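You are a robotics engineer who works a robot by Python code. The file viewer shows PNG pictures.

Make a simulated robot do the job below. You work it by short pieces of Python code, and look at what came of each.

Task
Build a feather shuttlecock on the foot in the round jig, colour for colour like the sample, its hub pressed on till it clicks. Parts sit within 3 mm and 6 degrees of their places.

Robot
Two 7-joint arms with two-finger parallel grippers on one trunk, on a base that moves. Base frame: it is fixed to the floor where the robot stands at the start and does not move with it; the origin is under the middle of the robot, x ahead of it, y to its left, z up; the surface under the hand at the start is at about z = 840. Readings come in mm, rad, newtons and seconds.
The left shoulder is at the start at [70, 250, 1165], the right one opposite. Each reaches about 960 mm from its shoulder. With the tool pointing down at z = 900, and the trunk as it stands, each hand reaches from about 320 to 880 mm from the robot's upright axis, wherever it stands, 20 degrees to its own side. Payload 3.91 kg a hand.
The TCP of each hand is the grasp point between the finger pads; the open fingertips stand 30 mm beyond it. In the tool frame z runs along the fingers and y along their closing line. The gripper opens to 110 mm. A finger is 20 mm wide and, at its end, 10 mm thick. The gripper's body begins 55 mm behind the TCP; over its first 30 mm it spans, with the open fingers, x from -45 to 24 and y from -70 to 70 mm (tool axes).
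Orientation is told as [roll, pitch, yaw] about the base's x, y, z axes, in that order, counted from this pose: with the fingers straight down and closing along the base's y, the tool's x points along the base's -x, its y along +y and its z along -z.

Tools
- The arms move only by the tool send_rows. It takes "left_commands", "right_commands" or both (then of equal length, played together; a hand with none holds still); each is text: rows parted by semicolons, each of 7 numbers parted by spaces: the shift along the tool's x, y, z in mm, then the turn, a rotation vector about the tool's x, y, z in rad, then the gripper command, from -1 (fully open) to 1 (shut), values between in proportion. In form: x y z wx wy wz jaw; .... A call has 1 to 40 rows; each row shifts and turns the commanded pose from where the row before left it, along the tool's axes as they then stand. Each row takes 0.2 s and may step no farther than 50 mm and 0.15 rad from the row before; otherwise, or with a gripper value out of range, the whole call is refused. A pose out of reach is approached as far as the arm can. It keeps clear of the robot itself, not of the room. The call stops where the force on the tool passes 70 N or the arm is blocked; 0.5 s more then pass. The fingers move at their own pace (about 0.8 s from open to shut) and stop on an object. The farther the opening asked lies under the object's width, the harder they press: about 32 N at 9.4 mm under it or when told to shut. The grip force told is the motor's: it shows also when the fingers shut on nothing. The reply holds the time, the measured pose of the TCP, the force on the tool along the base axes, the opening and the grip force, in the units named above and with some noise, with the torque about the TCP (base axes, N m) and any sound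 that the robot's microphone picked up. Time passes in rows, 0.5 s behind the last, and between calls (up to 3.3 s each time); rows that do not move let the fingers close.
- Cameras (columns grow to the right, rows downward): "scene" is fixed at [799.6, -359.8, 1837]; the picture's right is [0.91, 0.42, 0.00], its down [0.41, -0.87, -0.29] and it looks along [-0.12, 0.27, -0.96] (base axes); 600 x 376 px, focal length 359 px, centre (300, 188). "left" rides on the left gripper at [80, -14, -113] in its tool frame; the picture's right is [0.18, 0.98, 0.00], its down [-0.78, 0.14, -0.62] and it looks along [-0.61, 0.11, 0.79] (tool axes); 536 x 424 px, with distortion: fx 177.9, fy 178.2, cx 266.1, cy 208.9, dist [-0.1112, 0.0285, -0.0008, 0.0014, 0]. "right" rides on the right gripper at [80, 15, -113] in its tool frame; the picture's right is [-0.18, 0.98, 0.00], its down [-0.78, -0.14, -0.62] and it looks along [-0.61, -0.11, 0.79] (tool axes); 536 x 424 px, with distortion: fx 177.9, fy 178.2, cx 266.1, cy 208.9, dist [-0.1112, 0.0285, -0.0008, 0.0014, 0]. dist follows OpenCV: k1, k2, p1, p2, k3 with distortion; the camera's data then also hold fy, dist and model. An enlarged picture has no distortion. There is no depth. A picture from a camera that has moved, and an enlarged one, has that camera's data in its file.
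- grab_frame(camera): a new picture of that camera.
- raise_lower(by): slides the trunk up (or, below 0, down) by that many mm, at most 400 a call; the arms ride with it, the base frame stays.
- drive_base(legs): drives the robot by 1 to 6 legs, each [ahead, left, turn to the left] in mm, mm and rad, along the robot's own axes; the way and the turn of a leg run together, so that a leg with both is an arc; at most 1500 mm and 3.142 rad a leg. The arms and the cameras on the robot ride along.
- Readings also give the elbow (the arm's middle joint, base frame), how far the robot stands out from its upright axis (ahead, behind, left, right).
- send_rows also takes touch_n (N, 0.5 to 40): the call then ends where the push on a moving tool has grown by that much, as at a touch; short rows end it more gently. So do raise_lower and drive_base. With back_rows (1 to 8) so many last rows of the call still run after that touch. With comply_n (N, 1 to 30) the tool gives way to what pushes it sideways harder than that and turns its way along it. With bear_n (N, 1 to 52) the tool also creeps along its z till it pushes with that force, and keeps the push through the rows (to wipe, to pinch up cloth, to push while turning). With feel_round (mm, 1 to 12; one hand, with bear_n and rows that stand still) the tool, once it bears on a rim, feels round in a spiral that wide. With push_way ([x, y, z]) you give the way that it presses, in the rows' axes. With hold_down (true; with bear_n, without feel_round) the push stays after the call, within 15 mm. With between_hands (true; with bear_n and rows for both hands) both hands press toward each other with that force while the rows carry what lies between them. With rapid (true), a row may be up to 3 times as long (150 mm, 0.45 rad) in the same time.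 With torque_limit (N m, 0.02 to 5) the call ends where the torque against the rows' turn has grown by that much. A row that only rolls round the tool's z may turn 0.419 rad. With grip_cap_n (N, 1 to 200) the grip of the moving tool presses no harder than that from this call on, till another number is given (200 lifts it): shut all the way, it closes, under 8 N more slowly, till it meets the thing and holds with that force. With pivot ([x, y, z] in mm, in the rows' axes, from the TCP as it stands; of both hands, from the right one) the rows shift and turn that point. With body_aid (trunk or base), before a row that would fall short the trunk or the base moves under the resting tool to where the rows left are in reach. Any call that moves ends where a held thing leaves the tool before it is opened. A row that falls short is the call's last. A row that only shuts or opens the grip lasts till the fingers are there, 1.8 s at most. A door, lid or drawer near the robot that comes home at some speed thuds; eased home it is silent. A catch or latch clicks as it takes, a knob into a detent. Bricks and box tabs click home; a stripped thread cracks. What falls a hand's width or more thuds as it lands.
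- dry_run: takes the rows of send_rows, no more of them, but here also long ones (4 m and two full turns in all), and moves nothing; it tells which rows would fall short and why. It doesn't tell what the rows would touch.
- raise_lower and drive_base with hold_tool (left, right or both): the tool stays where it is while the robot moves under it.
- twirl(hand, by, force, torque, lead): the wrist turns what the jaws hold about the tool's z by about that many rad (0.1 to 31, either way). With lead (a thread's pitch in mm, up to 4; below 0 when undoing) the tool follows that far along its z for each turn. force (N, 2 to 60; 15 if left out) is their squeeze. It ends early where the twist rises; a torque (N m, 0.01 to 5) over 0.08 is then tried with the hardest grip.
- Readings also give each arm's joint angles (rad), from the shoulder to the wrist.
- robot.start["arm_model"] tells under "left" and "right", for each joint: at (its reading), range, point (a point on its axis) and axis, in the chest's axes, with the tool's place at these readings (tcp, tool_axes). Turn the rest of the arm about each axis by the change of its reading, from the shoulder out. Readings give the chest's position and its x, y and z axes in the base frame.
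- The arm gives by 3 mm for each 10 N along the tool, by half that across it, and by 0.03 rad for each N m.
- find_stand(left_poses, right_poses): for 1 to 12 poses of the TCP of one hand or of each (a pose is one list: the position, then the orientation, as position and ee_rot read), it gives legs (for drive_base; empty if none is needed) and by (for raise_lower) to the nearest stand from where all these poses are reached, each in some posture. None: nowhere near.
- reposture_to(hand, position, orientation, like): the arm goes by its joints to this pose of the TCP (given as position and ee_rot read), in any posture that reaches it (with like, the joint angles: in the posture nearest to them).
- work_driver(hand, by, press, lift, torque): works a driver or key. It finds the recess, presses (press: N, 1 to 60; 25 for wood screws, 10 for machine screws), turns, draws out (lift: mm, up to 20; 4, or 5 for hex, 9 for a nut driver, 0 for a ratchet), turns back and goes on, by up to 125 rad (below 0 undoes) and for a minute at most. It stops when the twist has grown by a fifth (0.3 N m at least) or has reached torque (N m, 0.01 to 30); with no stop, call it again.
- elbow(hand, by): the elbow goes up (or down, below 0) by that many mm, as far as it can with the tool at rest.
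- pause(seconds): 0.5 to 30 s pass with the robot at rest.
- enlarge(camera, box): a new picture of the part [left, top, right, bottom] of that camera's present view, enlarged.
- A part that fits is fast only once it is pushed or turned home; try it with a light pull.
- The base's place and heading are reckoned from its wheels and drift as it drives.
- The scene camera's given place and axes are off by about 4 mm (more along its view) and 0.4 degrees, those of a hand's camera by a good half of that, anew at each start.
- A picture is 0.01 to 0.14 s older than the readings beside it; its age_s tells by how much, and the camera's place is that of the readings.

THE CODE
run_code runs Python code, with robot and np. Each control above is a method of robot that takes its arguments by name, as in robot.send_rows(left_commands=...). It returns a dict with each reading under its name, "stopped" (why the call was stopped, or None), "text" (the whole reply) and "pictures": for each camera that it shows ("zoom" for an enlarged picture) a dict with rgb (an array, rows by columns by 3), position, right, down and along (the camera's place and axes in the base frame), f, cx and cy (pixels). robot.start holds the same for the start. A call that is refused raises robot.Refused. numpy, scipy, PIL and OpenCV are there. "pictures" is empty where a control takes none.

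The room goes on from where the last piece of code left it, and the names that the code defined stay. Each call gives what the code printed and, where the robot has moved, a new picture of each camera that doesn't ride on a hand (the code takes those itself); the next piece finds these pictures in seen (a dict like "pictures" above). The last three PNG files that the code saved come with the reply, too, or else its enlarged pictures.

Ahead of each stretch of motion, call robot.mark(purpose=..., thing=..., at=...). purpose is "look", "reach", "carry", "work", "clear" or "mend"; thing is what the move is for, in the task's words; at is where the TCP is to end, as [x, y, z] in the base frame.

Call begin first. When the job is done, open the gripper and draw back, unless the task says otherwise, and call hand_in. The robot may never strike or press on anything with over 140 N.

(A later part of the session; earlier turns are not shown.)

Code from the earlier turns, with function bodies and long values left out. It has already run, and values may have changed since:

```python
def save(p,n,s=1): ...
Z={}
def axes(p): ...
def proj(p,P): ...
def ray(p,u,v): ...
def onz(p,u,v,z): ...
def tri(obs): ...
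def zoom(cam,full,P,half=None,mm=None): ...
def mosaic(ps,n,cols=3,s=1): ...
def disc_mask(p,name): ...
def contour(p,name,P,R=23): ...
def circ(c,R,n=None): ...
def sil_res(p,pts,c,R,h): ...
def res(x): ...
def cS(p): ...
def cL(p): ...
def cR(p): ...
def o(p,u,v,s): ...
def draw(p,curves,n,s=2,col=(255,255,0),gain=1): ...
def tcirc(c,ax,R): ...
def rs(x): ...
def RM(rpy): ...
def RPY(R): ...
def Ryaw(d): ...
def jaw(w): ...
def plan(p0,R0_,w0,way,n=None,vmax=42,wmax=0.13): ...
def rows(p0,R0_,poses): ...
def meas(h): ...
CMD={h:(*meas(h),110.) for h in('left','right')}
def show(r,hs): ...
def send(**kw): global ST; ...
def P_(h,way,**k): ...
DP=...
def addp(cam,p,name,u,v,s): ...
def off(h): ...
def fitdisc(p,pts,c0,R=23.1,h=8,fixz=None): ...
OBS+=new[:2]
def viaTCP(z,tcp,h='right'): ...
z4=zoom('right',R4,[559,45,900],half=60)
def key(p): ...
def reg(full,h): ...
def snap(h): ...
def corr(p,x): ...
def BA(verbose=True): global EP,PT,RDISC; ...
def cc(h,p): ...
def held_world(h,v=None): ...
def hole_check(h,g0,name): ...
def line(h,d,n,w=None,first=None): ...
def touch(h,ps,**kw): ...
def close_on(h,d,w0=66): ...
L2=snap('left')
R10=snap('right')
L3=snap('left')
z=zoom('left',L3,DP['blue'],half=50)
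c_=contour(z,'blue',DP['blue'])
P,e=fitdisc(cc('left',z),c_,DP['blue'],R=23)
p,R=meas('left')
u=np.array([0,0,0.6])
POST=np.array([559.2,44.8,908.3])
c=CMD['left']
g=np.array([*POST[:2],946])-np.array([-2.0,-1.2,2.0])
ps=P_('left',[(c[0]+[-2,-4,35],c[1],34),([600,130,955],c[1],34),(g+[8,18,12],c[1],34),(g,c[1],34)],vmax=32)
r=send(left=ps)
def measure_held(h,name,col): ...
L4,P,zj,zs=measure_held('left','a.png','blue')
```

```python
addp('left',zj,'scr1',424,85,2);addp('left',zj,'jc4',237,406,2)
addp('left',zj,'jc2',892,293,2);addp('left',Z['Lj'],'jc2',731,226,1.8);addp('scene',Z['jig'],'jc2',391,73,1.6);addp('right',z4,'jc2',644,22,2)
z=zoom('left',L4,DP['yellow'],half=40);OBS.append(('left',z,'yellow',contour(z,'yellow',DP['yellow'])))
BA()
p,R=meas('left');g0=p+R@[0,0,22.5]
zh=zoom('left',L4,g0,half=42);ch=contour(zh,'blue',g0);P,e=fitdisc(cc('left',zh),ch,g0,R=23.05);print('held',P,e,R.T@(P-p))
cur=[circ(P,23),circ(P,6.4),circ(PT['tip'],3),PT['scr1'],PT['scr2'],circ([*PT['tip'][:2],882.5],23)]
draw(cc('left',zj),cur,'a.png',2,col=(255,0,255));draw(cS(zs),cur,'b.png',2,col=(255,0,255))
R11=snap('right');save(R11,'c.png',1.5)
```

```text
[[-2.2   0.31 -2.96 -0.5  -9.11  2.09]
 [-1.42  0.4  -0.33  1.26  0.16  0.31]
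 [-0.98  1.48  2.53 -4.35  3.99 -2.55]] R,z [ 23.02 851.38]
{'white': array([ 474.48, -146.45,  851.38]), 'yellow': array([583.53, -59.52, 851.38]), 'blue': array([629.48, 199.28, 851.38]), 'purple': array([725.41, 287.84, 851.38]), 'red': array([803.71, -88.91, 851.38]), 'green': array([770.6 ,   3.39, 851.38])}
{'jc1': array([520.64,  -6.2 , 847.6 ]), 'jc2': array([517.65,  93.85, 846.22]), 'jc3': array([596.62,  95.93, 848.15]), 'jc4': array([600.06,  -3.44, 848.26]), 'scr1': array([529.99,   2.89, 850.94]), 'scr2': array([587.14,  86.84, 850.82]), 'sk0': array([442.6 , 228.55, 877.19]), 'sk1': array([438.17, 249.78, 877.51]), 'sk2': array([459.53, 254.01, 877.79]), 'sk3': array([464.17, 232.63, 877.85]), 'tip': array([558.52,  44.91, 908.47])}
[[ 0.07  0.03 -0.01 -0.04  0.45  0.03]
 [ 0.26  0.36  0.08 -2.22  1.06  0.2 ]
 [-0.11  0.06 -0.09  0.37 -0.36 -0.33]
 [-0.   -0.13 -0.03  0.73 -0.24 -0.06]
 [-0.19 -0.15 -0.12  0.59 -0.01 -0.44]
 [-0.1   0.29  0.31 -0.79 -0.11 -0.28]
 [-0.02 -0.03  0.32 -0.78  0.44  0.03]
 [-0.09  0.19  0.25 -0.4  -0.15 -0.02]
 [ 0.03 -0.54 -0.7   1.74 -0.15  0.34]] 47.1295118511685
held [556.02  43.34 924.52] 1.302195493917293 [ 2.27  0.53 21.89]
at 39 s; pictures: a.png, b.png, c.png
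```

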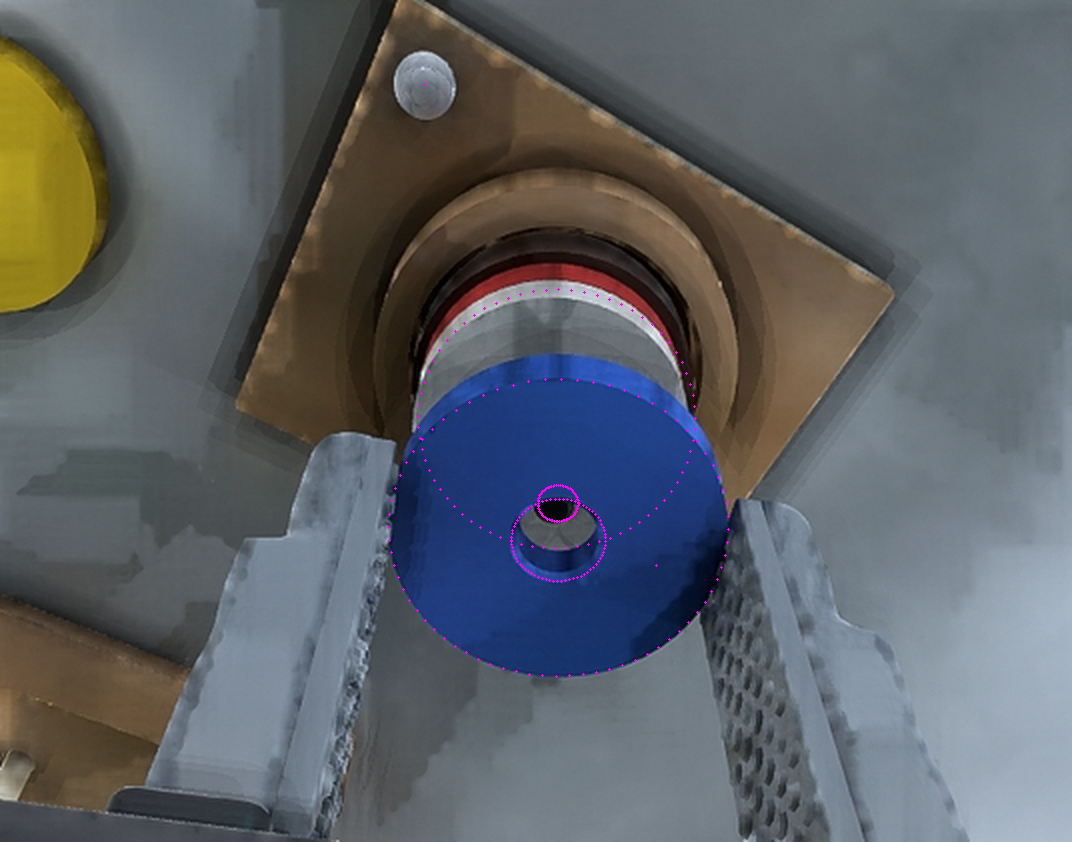

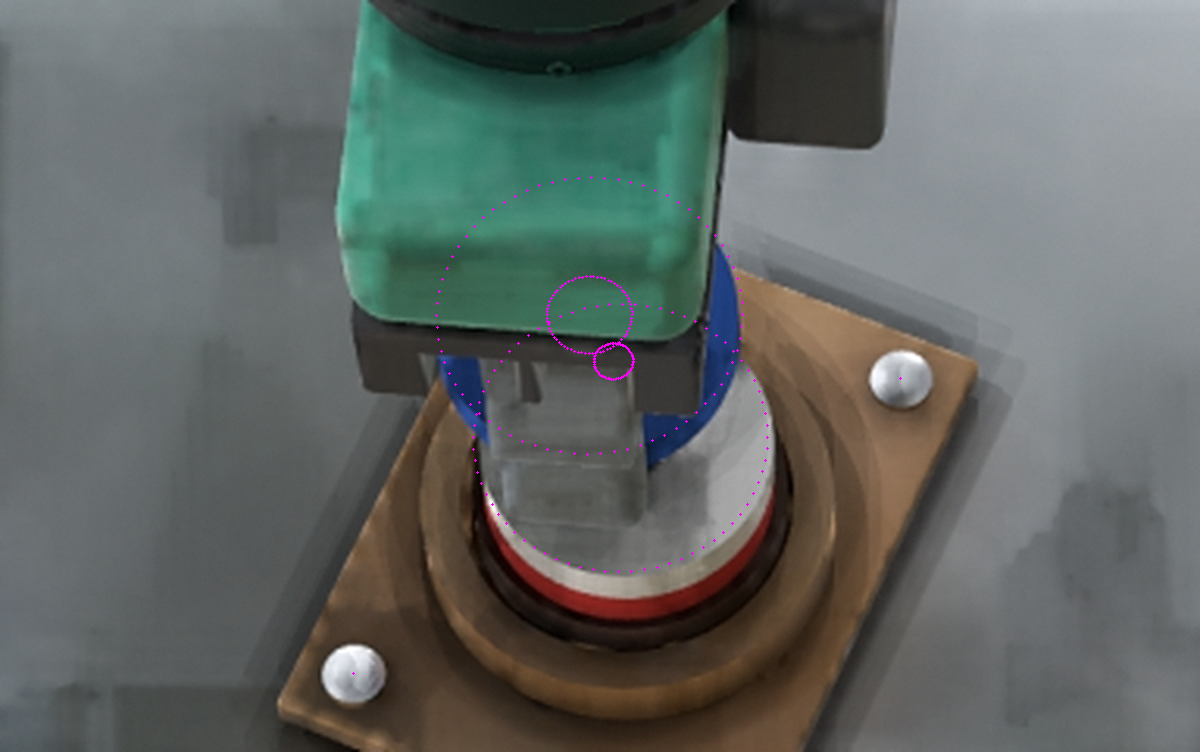

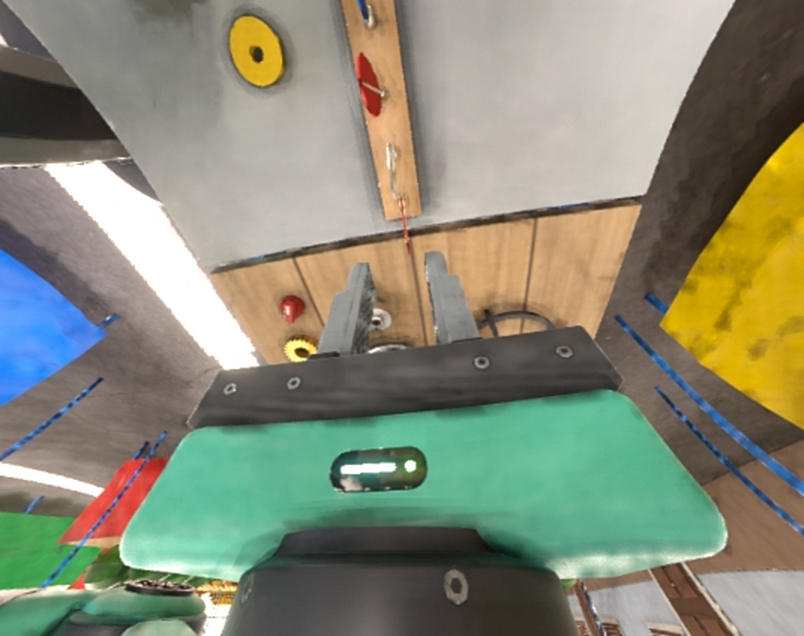

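```python
c=CMD['left'];sh=np.array([2.4,0.9,0])
ps=[(c[0]+sh+[0,0,-2],c[1],34)]+line('left',[0,0,-36],8,first=sh+[0,0,-2])
r=touch('left',ps,touch_n=7)
def look(h,hf=45):
    F=snap(h);p,R=meas(h);g0=p+R@[0,0,22];zh=zoom(h,F,g0,half=hf)
    S=robot.grab_frame(camera='scene')['pictures']['scene'];zs=zoom('scene',S,g0+[8,5,-10],half=20)
    save(zh,'a.png',1.7);save(zs,'b.png',1.5);return F,zh,zs
L5,zh,zs=look('left')
```

```text
left [562.1  44.8 928.8] rpy [-0.11  0.23 20.28] F [0.2, 0.6, 1.0] M [-0.02, 0.02, 0.06] w 44.7 gf 32.2 elbow [441.6, 397.0, 1120.8] q [1.464, 0.428, -1.539, 1.733, -1.669, 1.569, -1.485]
   meas-cmd [-1.5 -2.1 22.8] [-0.19  0.18  0.08]
t 41.1 stopped stopped in row 7 (left hand): the force on the tool changed by as much as was asked; the commanded pose now lies on the row's line, as far along as the tool got {"left joints allow a turn about the tool's z of": [1.396, -4.538], 'stopped in row 7 (left hand)': "the force on the tool changed by as much as was asked; the commanded pose now lies on the row's line, as far along as the tool got"}
at 41 s; pictures: scene, a.png, b.png
```

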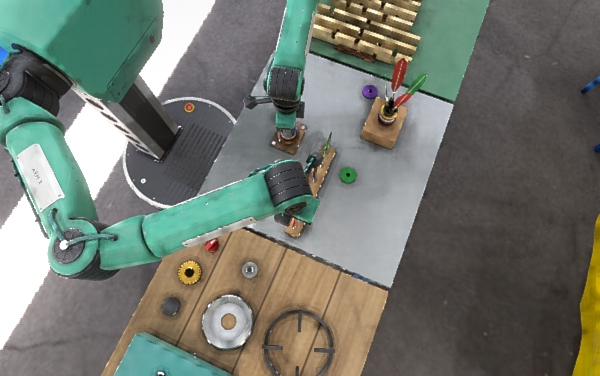

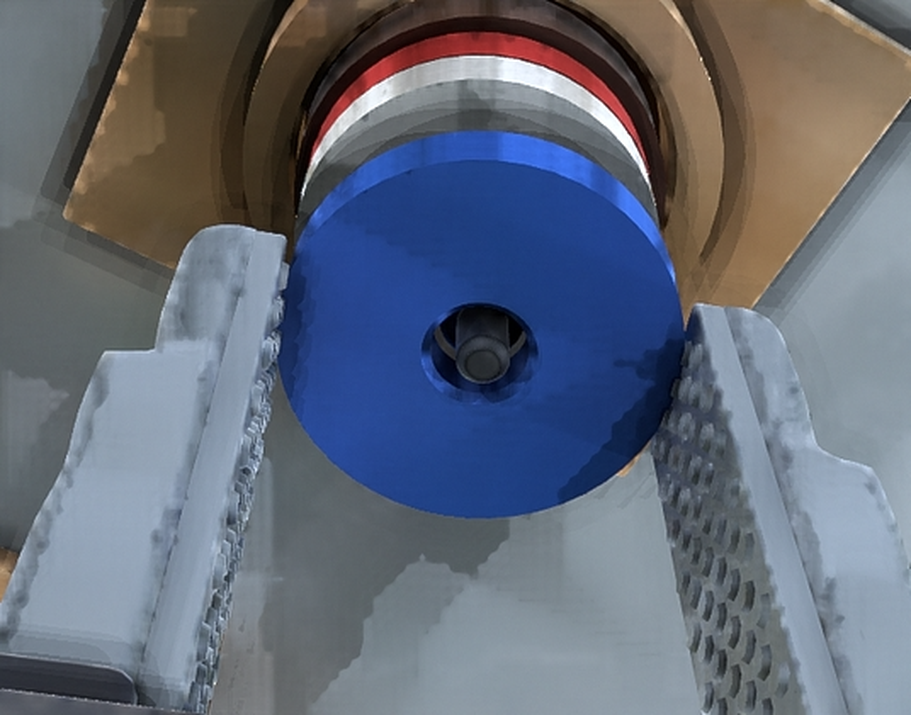

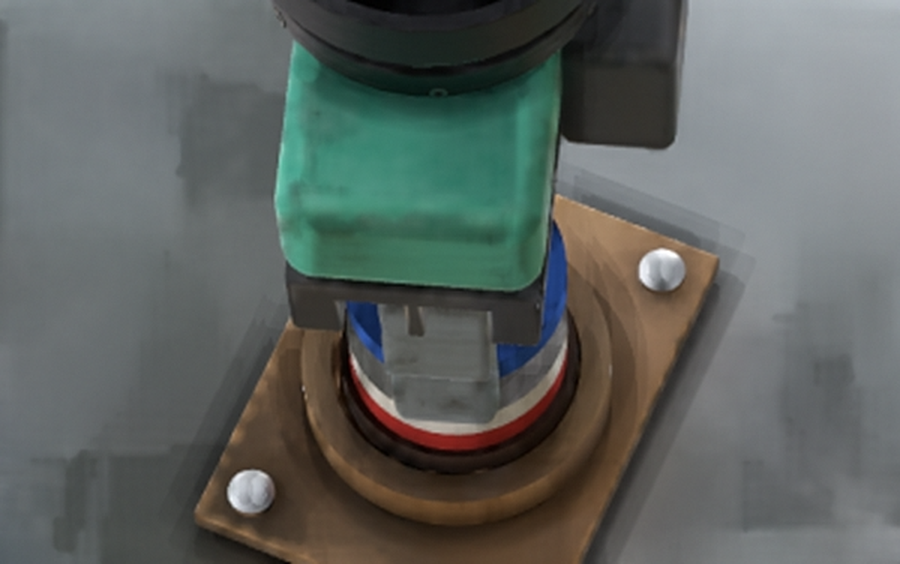

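```python
p,R=meas('left');g0=p+R@[0,0,22]
zh=zoom('left',L5,g0,half=42);ch=contour(zh,'blue',g0);P,e=fitdisc(cc('left',zh),ch,g0,R=23.05);print('held',P,e,R.T@(P-p))
zz=zoom('left',L5,P,half=14);C_=cc('left',zz)
draw(C_,[],'a.png',2,gain=2)
draw(C_,[circ(P,6.5),circ(P-[0,0,1.2],5.3),circ(P-[0,0,8],5.3),circ(P-[0,0,8.3],4.6),circ(P+[0,0,1.5],1.8)],'b.png',2,gain=2)
```

```text
held [560.85  45.02 906.53] 0.9343374043834721 [ 1.01  0.68 22.27]
at 41 s; pictures: a.png, b.png
```

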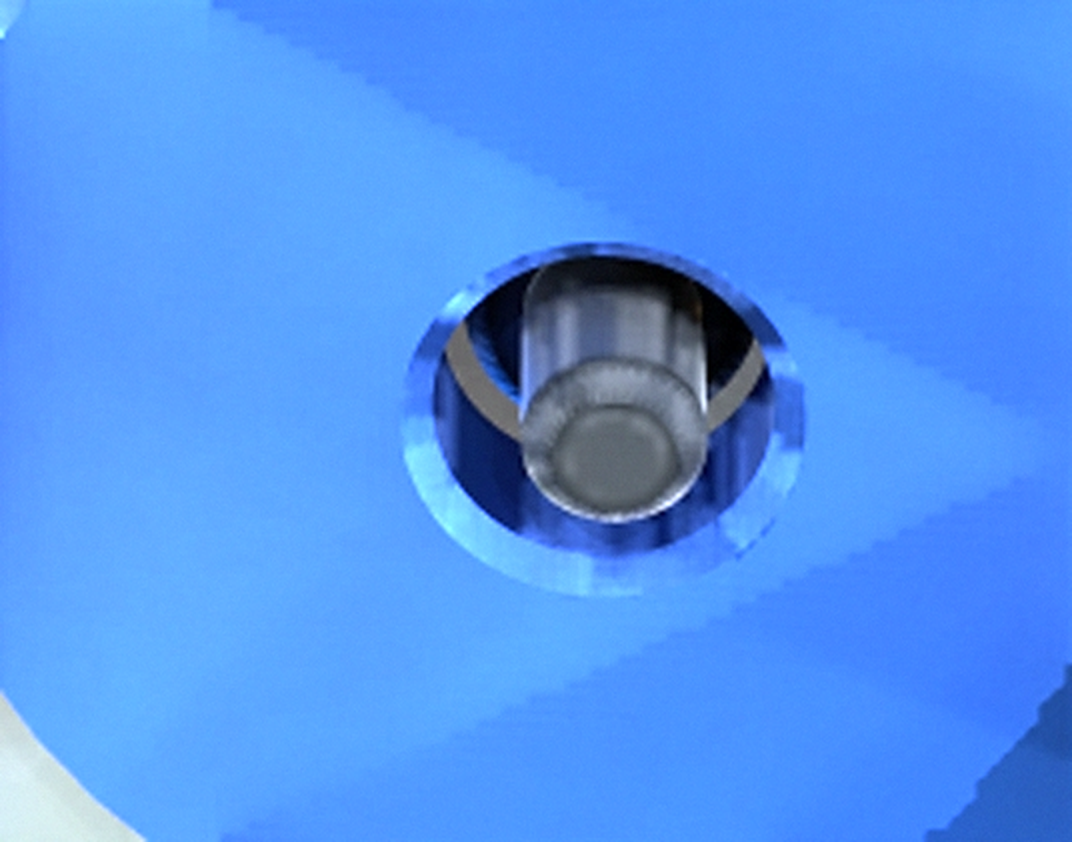

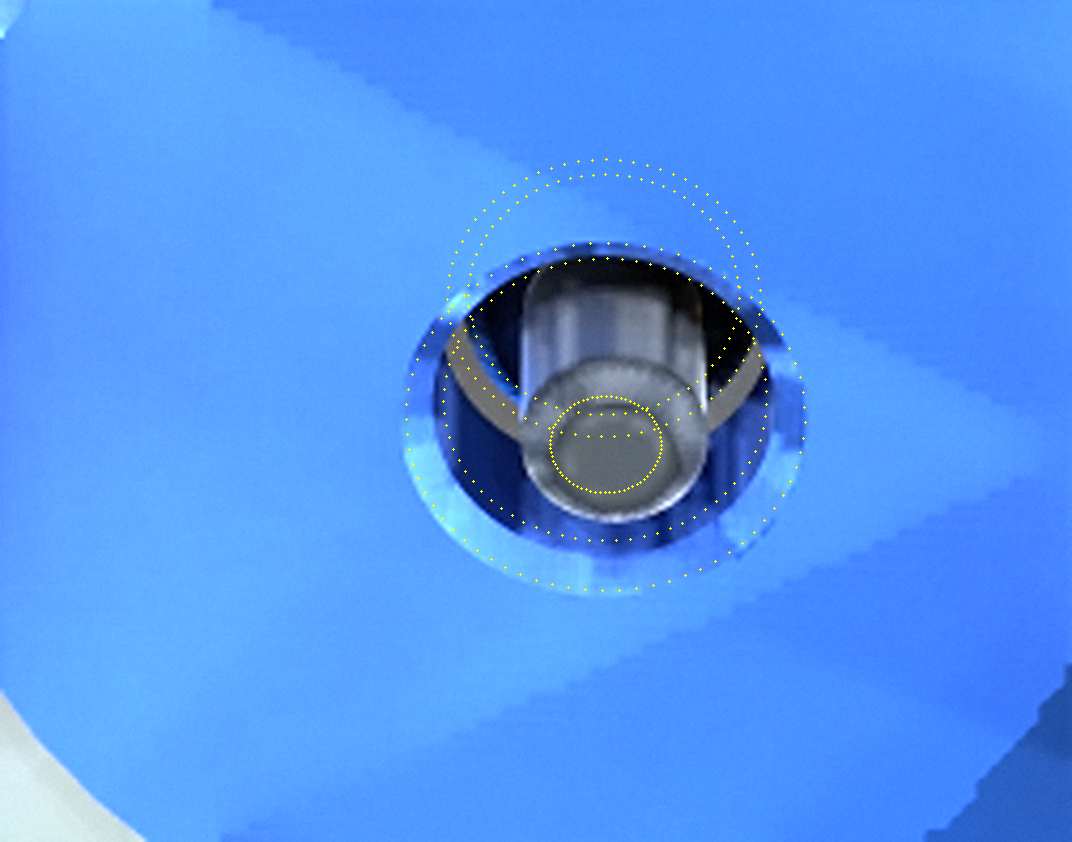

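```python
sh=np.array([0.0,0.35,0])
r=touch('left',line('left',[0,0,-21],6,first=sh),touch_n=9)
L5,zh,zs=look('left')
```

```text
left [562.2  44.5 913.7] rpy [-0.23  0.23 20.28] F [-0.5, 0.5, 2.2] M [-0.05, 0.01, 0.0] w 44.7 gf 31.6 elbow [438.9, 397.1, 1113.7] q [1.445, 0.426, -1.552, 1.728, -1.689, 1.552, -1.489]
   meas-cmd [-2.7  -2.95  8.3 ] [-0.29  0.14  0.08]
t 43.0 stopped stopped in row 6 (left hand): the force on the tool changed by as much as was asked; the commanded pose now lies on the row's line, as far along as the tool got {"left joints allow a turn about the tool's z of": [1.396, -4.538], 'stopped in row 6 (left hand)': "the force on the tool changed by as much as was asked; the commanded pose now lies on the row's line, as far along as the tool got"}
at 43 s; pictures: scene, a.png, b.png
```

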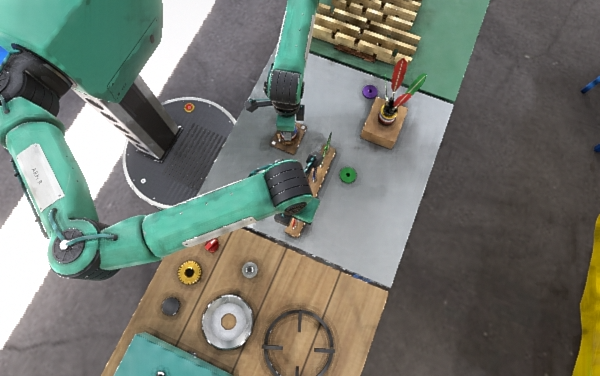

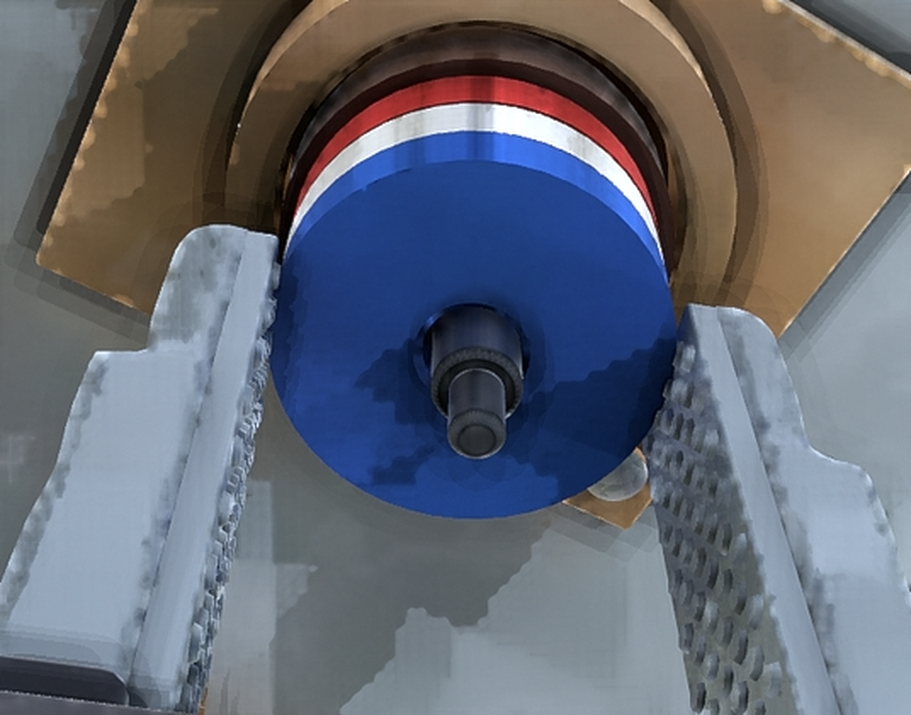

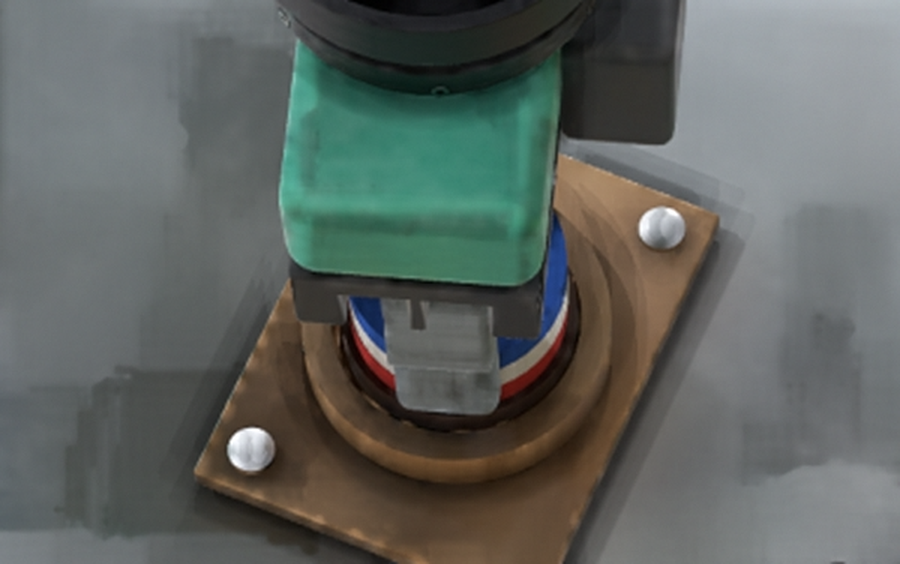

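```python
LPOST=meas('left')[0].copy()
robot.mark(purpose='clear',thing='blue disc',at=[562,44,952])
c=CMD['left'];r=send(left=[(c[0],c[1],54),(c[0],c[1],64)])
robot.mark(purpose='reach',thing='yellow disc',at=[584,-59,875])
c=CMD['left'];g=np.array([*DP['yellow'][:2],874.6])+[1.2,0,0]-np.array([-2.2,-2.6,2.0])
ps=P_('left',[(c[0]+[0,0,36],c[1],64),([576,-8,958],c[1],66),(g+[0,2,50],c[1],66),(g,c[1],66)],vmax=28)
print(np.array([q[0] for q in ps]));print(robot.dry_run(left_commands=rows(c[0],c[1],ps))['text'])
r=send(left=ps)
L6=snap('left');z=zoom('left',L6,DP['yellow'],half=50);c_=contour(z,'yellow',DP['yellow']);P,e=fitdisc(cc('left',z),c_,DP['yellow'],R=23.05);p,R=meas('left');print(P,e,R.T@(P-p))
draw(cc('left',z),[circ(DP['yellow'],23),circ(DP['yellow'],6.4)],'a.png',1.5,col=(255,0,255))
S=robot.grab_frame(camera='scene')['pictures']['scene'];save(zoom('scene',S,POST+[6,4,-20],half=22),'b.png',1.5)
```

```text
left [561.   45.  911.8] rpy [-0.23  0.34 20.28] F [-0.8, -0.1, 0.0] M [-0.02, -0.02, -0.01] w 63.6 gf 0.1 elbow [441.1, 398.1, 1113.6] q [1.443, 0.428, -1.552, 1.726, -1.689, 1.55, -1.491]
   meas-cmd [-4.  -1.8  0.5] [-0.33  0.24  0.08]
t 44.1 stopped None {'left_mean force': [0.04, -0.03, 0.69], 'right_mean force': [0.07, 0.04, 0.06], "left joints allow a turn about the tool's z of": [1.396, -4.538]}
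[[565.    46.8  919.03]
 [565.    46.8  939.31]
 [566.11  41.12 951.44]
 [571.95  11.59 956.83]
 [577.77 -15.87 956.84]
 [583.86 -41.47 942.63]
 [586.93 -54.96 922.2 ]
 [586.93 -56.45 898.85]
 [586.93 -56.89 879.49]
 [586.93 -56.92 872.6 ]]
every row is in reach
left [582.7 -59.5 871.6] rpy [ 0.11 -0.06 20.23] F [0.7, 0.1, 0.2] M [0.0, 0.02, 0.0] w 65.7 gf 0.1 elbow [461.7, 292.2, 1092.8] q [1.403, 0.159, -1.593, 1.456, -1.733, 1.503, -1.484]
   meas-cmd [-4.23 -2.58 -1.  ] [ 0.13 -0.01  0.03]
t 46.6 stopped None {"left joints allow a turn about the tool's z of": [1.396, -4.712]}
[582.67 -60.45 851.33] 0.5668904975091591 [ 0.38 -0.92 20.27]
at 47 s; pictures: scene, a.png, b.png
```

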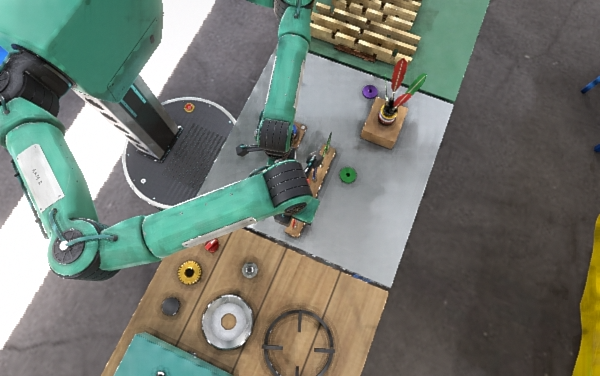

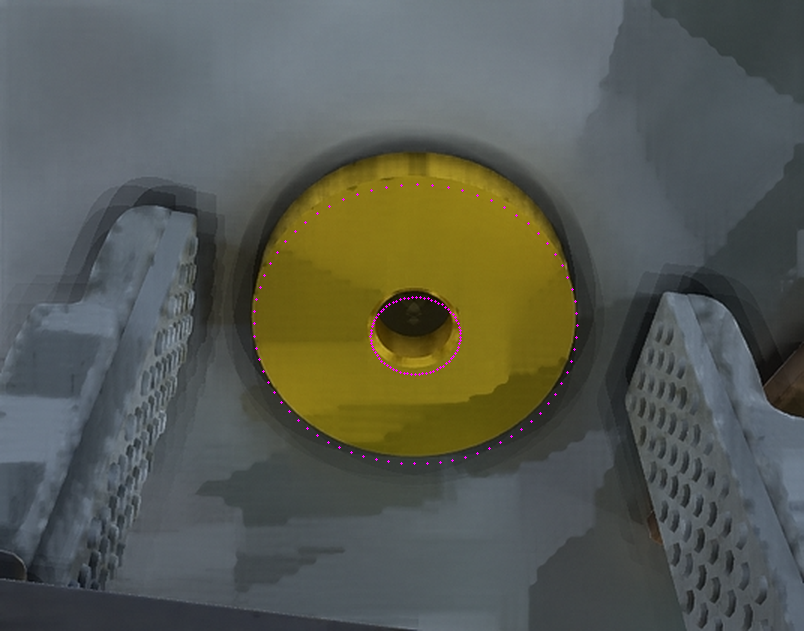

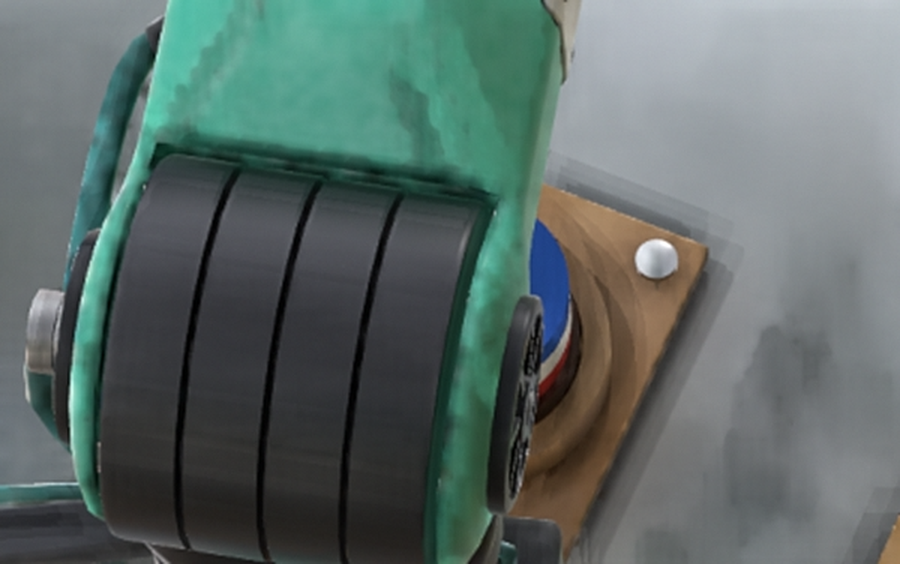

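```python
c=CMD['left'];u=np.array([0,-0.4,1.2])
r=send(left=[(c[0]+u,c[1],58),(c[0]+u,c[1],50),(c[0]+u,c[1],34),(c[0]+u,c[1],34)])
assert 40<r['left_grip_width']<47
robot.mark(purpose='carry',thing='yellow disc',at=[559,45,920])
c=CMD['left'];g=np.array([561.3,44.6,944])-np.array([-4.0,-1.6,-0.3])
ps=P_('left',[(c[0]+[0,1,45],c[1],34),([578,-20,953],c[1],34),(g+[4,-18,9],c[1],34),(g,c[1],34)],vmax=28)
print(np.array([q[0] for q in ps]))
r=send(left=ps)
L7,P,zj,zs=measure_held('left','a.png','yellow');print(POST-P)
```

```text
left [583.9 -59.2 874.2] rpy [ 0.23  0.06 20.23] F [-0.2, -0.4, -0.3] M [-0.01, 0.01, -0.01] w 44.1 gf 31.9 elbow [461.4, 292.9, 1094.4] q [1.407, 0.155, -1.592, 1.452, -1.73, 1.506, -1.485]
   meas-cmd [-3.03 -1.88  0.4 ] [0.2  0.13 0.03]
t 48.4 stopped None {'left_mean force': [0.23, 0.09, -0.21], 'right_mean force': [0.02, -0.02, 0.09], "left joints allow a turn about the tool's z of": [1.396, -4.712]}
[[586.93 -57.3  881.13]
 [586.93 -56.98 901.53]
 [586.4  -54.05 926.73]
 [580.76 -31.9  949.27]
 [575.32  -5.85 953.16]
 [570.28  23.18 953.3 ]
 [566.58  40.69 948.14]
 [565.3   46.2  944.3 ]]
left [562.4  45.6 946.1] rpy [ 0.23  0.06 20.23] F [-1.1, -0.6, 0.0] M [-0.01, 0.03, 0.02] w 44.1 gf 32.1 elbow [441.5, 398.9, 1132.5] q [1.489, 0.428, -1.524, 1.737, -1.644, 1.597, -1.484]
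   meas-cmd [-2.9 -0.6  1.8] [0.2  0.13 0.03]
t 50.4 stopped None {"left joints allow a turn about the tool's z of": [1.396, -4.538]}
held [562.05  46.16 922.97] 1.5175737187031308 [ 0.11  0.55 23.14]
[ -2.85  -1.36 -14.67]
at 50 s; pictures: scene, a.png, b.png
```

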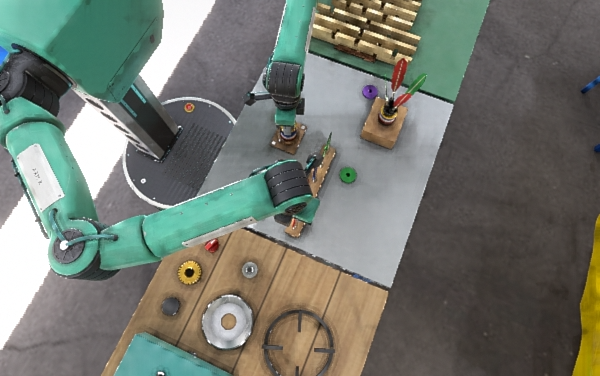

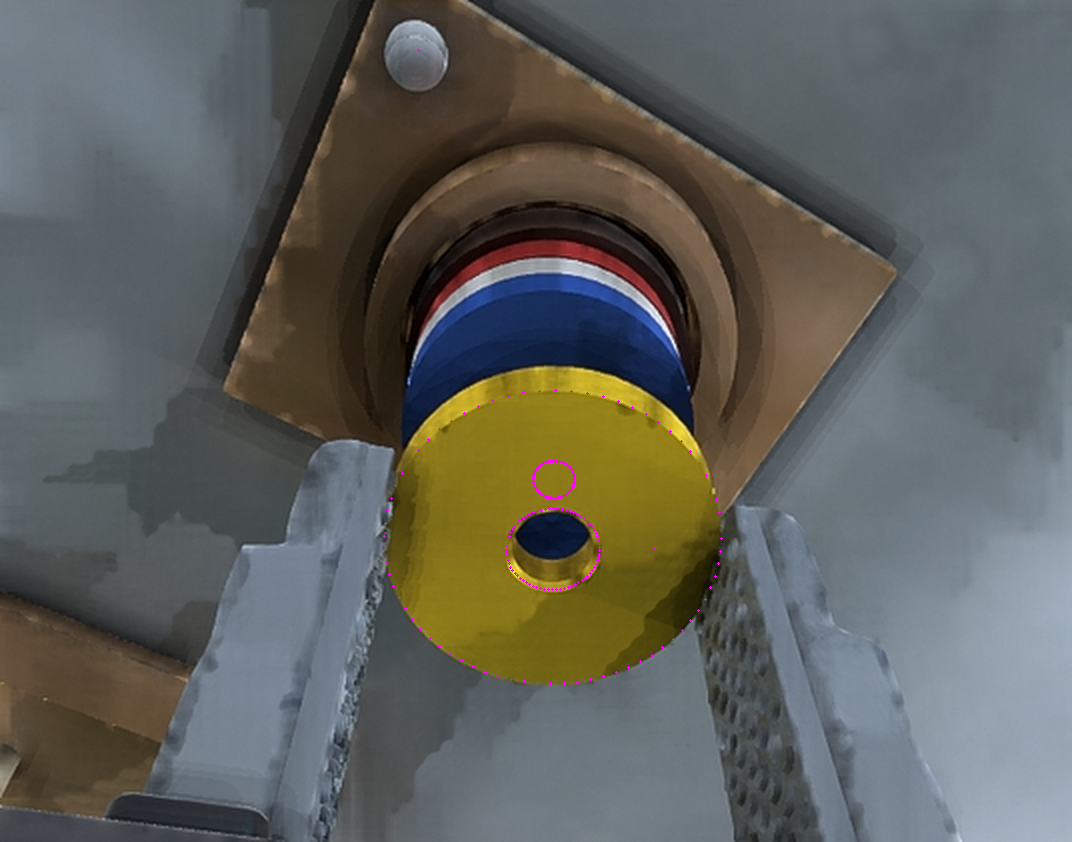

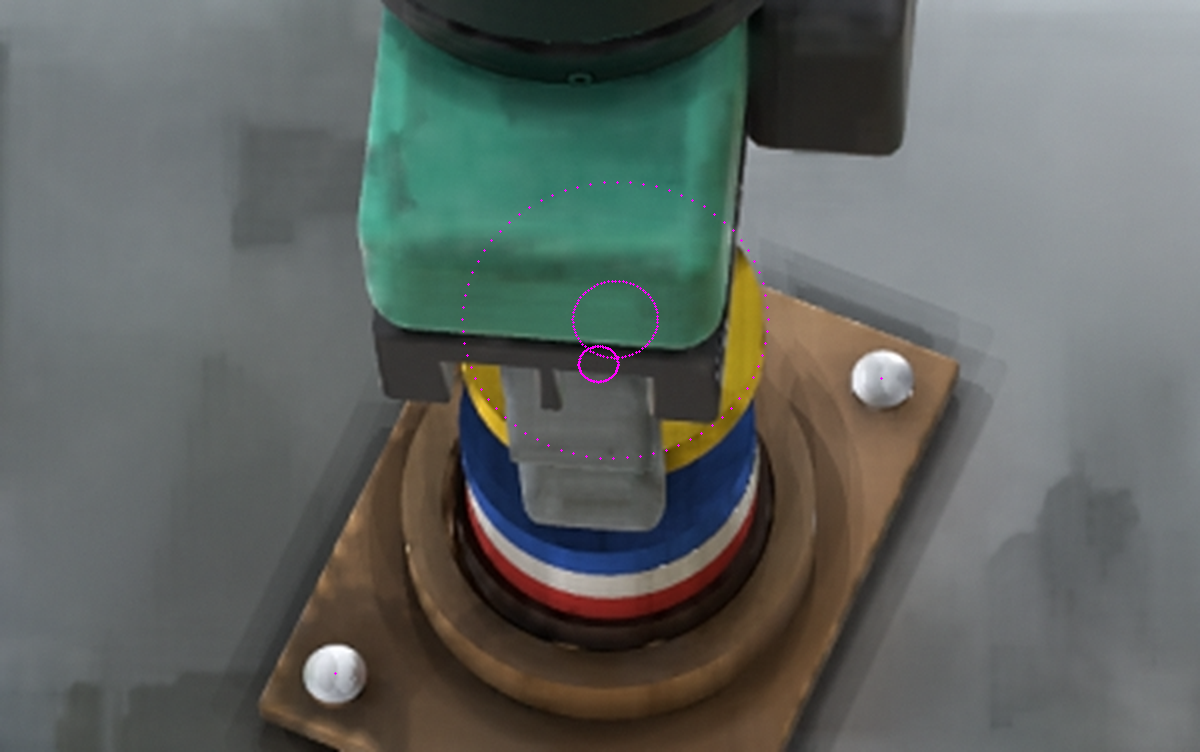

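```python
c=CMD['left'];sh=np.array([-1.0,-0.3,0])
ps=[(c[0]+sh+[0,0,-2],c[1],34)]+line('left',[0,0,-27],6,first=sh+[0,0,-2])
r=touch('left',ps,touch_n=12)
L8,zh,zs=look('left')
```

```text
left [561.9  45.7 920.7] rpy [ 0.11  0.06 20.23] F [-0.5, 0.2, 0.2] M [-0.02, -0.06, -0.02] w 44.5 gf 32.1 elbow [439.1, 395.9, 1117.9] q [1.457, 0.426, -1.545, 1.73, -1.679, 1.567, -1.485]
   meas-cmd [-2.4 -0.2  5.4] [0.09 0.09 0.03]
t 52.6 stopped stopped in row 7 (left hand): the force on the tool changed by as much as was asked; the commanded pose now lies on the row's line, as far along as the tool got {"left joints allow a turn about the tool's z of": [1.396, -4.538], 'stopped in row 7 (left hand)': "the force on the tool changed by as much as was asked; the commanded pose now lies on the row's line, as far along as the tool got"}
at 53 s; pictures: scene, a.png, b.png
```

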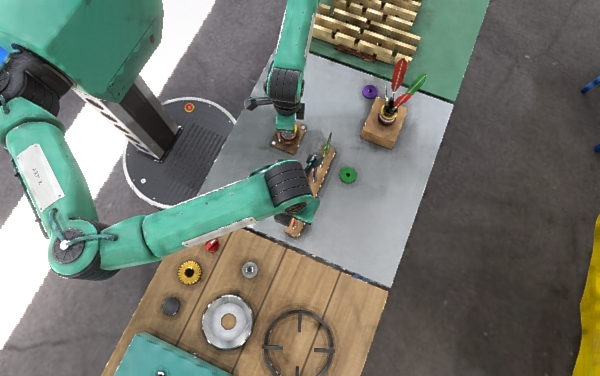

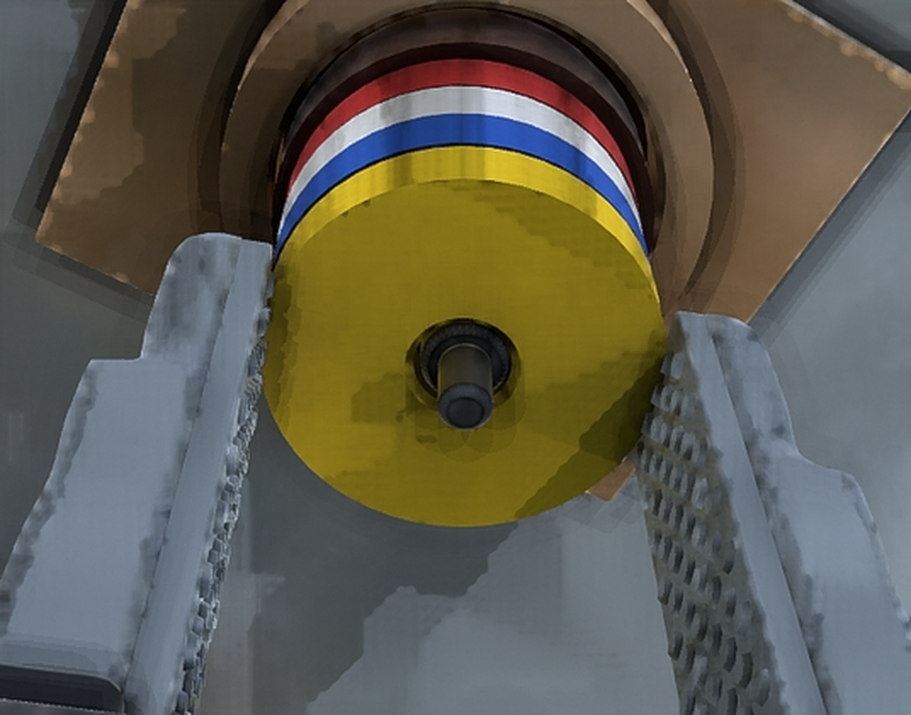

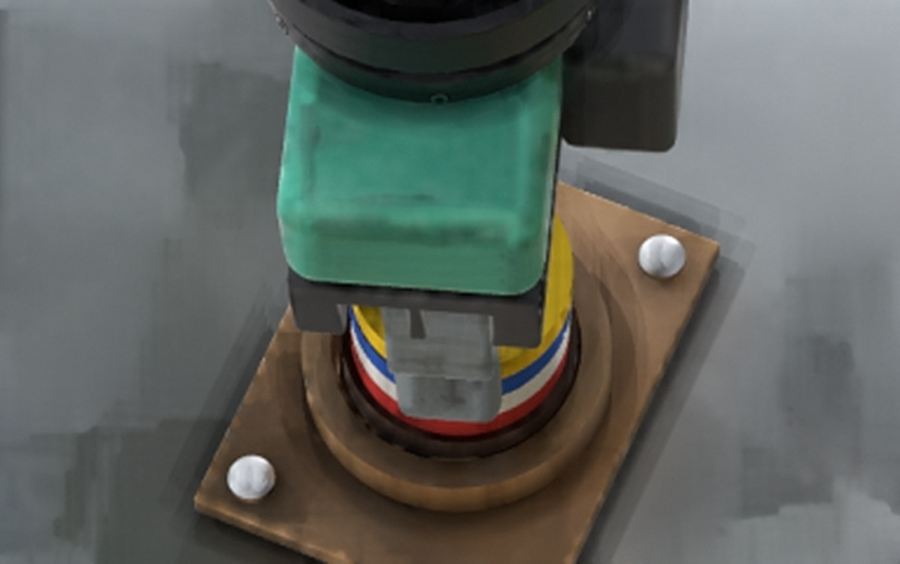

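```python
robot.mark(purpose='clear',thing='yellow disc',at=[562,46,952])
c=CMD['left'];r=send(left=[(c[0],c[1],54),(c[0],c[1],62)])
SK=np.array([PT['sk%d'%i] for i in range(4)]);hc=SK.mean(0);az=np.degrees(np.arctan2(*(SK-hc)[:,1::-1].T));print(hc,az);psi=np.mean(az%90)-45;print(psi)
robot.mark(purpose='reach',thing='hub',at=[451,241,877])
c=CMD['left'];g=np.array([hc[0]+0.8,hc[1]+0.3,876.5])-np.array([-3.3,-1.4,0.6])
ps=P_('left',[(c[0]+[0,0,30],c[1],62),([530,105,962],Ryaw(17),62),(g+[6,-12,62],Ryaw(psi),60),(g+[0,0,35],Ryaw(psi),60),(g,Ryaw(psi),60)],vmax=30)
print(np.array([q[0] for q in ps]));print(robot.dry_run(left_commands=rows(c[0],c[1],ps))['text'])
r=send(left=ps)
def hubcurves(b,az0,Rw=np.eye(3)):
    cur=[b+(circ([0,0,z],19))@Rw.T for z in (0,10,14)]
    for k in range(4):
        a=np.radians(az0+90*k);e=np.array([np.cos(a),np.sin(a),0]);ax=e*np.sin(np.radians(12))+np.array([0,0,np.cos(np.radians(12))])
        cur+=[b+tcirc(15.5*e+[0,0,35],ax,6.5)@Rw.T]
    return cur
L9=snap('left');z=zoom('left',L9,hc-[0,0,15],half=55)
draw(cc('left',z),hubcurves(hc-[0,0,35],psi+45),'a.png',2,gain=1.6)
S=robot.grab_frame(camera='scene')['pictures']['scene'];Z['stack']=zoom('scene',S,POST+[6,4,-20],half=18);save(Z['stack'],'b.png',2)
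```

```text
left [562.   44.5 923.2] rpy [ 0.11  0.23 20.17] F [-0.4, 0.3, 0.5] M [-0.01, -0.02, 0.02] w 62.2 gf 0.0 elbow [444.5, 395.8, 1116.6] q [1.457, 0.422, -1.545, 1.728, -1.677, 1.569, -1.485]
   meas-cmd [-2.8 -1.8  4.3] [ 0.03  0.25 -0.03]
t 53.3 stopped None {'left_mean force': [0.13, 0.17, 0.03], 'right_mean force': [0.1, 0.07, -0.12], "left joints allow a turn about the tool's z of": [1.396, -4.538]}
[451.12 241.24 877.58] [-123.88  146.6    56.62  -33.41]
11.482385556345498
[[564.8   46.3  927.11]
 [564.8   46.3  947.01]
 [557.48  58.47 956.28]
 [539.37  88.91 961.22]
 [523.68 116.13 961.82]
 [508.37 143.48 960.05]
 [492.9  171.6  956.4 ]
 [478.6  197.99 950.89]
 [466.8  220.16 943.54]
 [458.42 236.5  931.21]
 [455.22 242.94 902.34]
 [455.22 242.94 882.71]
 [455.22 242.94 875.9 ]]
every row is in reach
left [452.1 241.1 876.8] rpy [-0.11  0.23 11.4 ] F [0.1, 0.1, -0.6] M [-0.01, 0.03, -0.01] w 60.3 gf 0.2 elbow [297.9, 577.6, 1109.8] q [1.363, 1.004, -1.592, 2.192, -1.777, 1.475, -1.742]
   meas-cmd [-3.12 -1.84  0.9 ] [-0.16  0.2  -0.08]
t 57.1 stopped None {"left joints allow a turn about the tool's z of": [1.222, -4.712]}
at 57 s; pictures: scene, a.png, b.png
```

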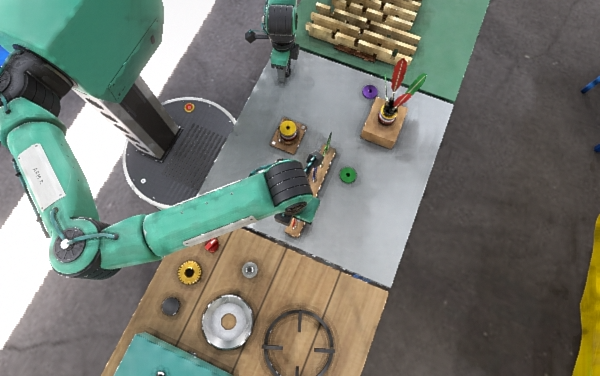

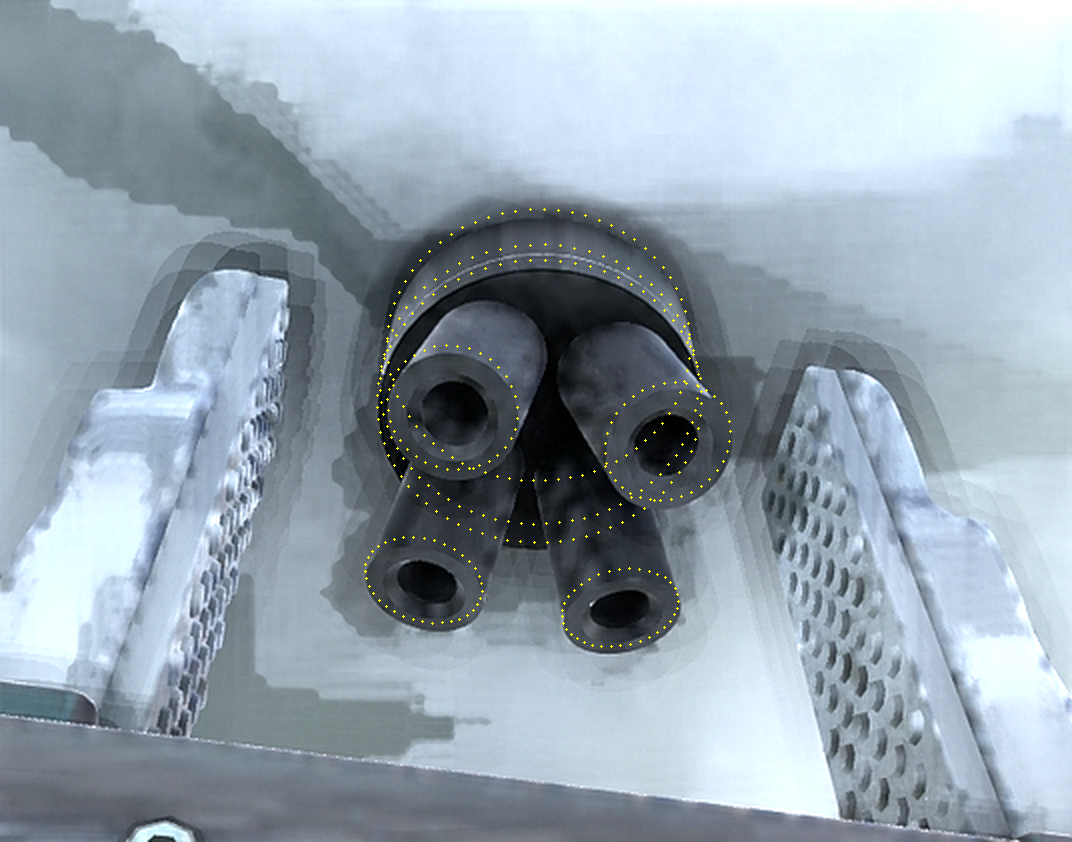

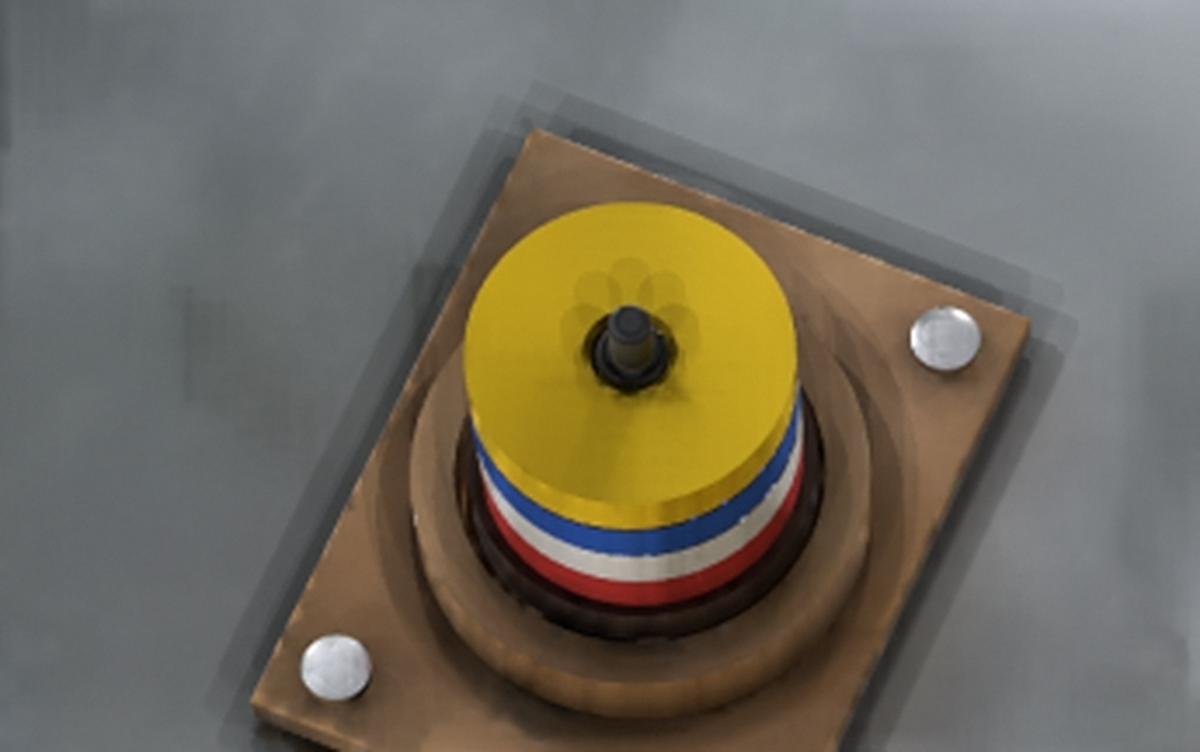

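```python
c=CMD['left']
r=send(left=[(c[0],c[1],50),(c[0],c[1],42),(c[0],c[1],24),(c[0],c[1],24)])
assert 33<r['left_grip_width']<40
robot.mark(purpose='carry',thing='hub',at=[561,45,932])
c=CMD['left'];g=np.array([560.8,45.0,951])-np.array([-3.0,-1.8,1.0])
ps=P_('left',[(c[0]+[2,-4,35],c[1],24),([500,160,958],Ryaw(-2),24),(g+[-10,18,10],Ryaw(-17),24),(g,Ryaw(-18),24)],vmax=30)
print(np.array([q[0] for q in ps]));print(robot.dry_run(left_commands=rows(c[0],c[1],ps))['text'])
r=send(left=ps)
L10=snap('left');p,R=meas('left');b0=p+R@[0,0,34.3]
zh=zoom('left',L10,b0+[0,0,18],half=36);zj=zoom('left',L10,b0+[0,0,-30],half=62)
S=robot.grab_frame(camera='scene')['pictures']['scene'];zs=zoom('scene',S,b0+[8,5,-10],half=20)
draw(cc('left',zh),hubcurves(b0,27),'a.png',2,gain=1.6);draw(cc('left',zj),[PT['scr1'],PT['scr2'],PT['jc2'],PT['jc3'],circ([*POST[:2],898.3],23)],'b.png',2,col=(255,0,255));draw(cS(zs),hubcurves(b0,27),'c.png',2)
```

```text
left [452.  240.8 877.2] rpy [-0.11  0.   11.57] F [0.3, 0.6, 0.7] M [-0.02, 0.01, -0.02] w 36.5 gf 31.7 elbow [295.2, 576.6, 1108.8] q [1.363, 1.002, -1.592, 2.196, -1.782, 1.475, -1.738]
   meas-cmd [-3.22 -2.14  1.3 ] [-0.11 -0.02  0.09]
t 58.7 stopped None {'left_mean force': [0.15, -0.21, -0.03], 'right_mean force': [-0.11, -0.06, -0.02], "left joints allow a turn about the tool's z of": [1.222, -4.712]}
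[[455.32 242.73 883.73]
 [456.57 240.24 905.07]
 [462.2  229.52 926.13]
 [475.36 205.1  943.92]
 [491.42 175.6  955.54]
 [506.08 149.07 958.44]
 [521.18 122.32 959.26]
 [536.69  95.07 959.78]
 [551.57  68.78 960.  ]
 [560.83  52.16 953.93]
 [563.8   46.8  950.  ]]
every row is in reach
left [561.1  43.7 950.7] rpy [  0.    -0.11 -17.76] F [0.1, 0.2, 0.0] M [0.0, 0.01, 0.01] w 36.5 gf 31.8 elbow [441.8, 396.5, 1136.2] q [1.482, 0.426, -1.524, 1.74, -1.655, 1.592, -2.138]
   meas-cmd [-2.7 -3.1  0.7] [-0.04 -0.11  0.24]
t 61.8 stopped None {"left joints allow a turn about the tool's z of": [0.698, -5.236]}
at 62 s; pictures: scene, a.png, b.png, c.png
```

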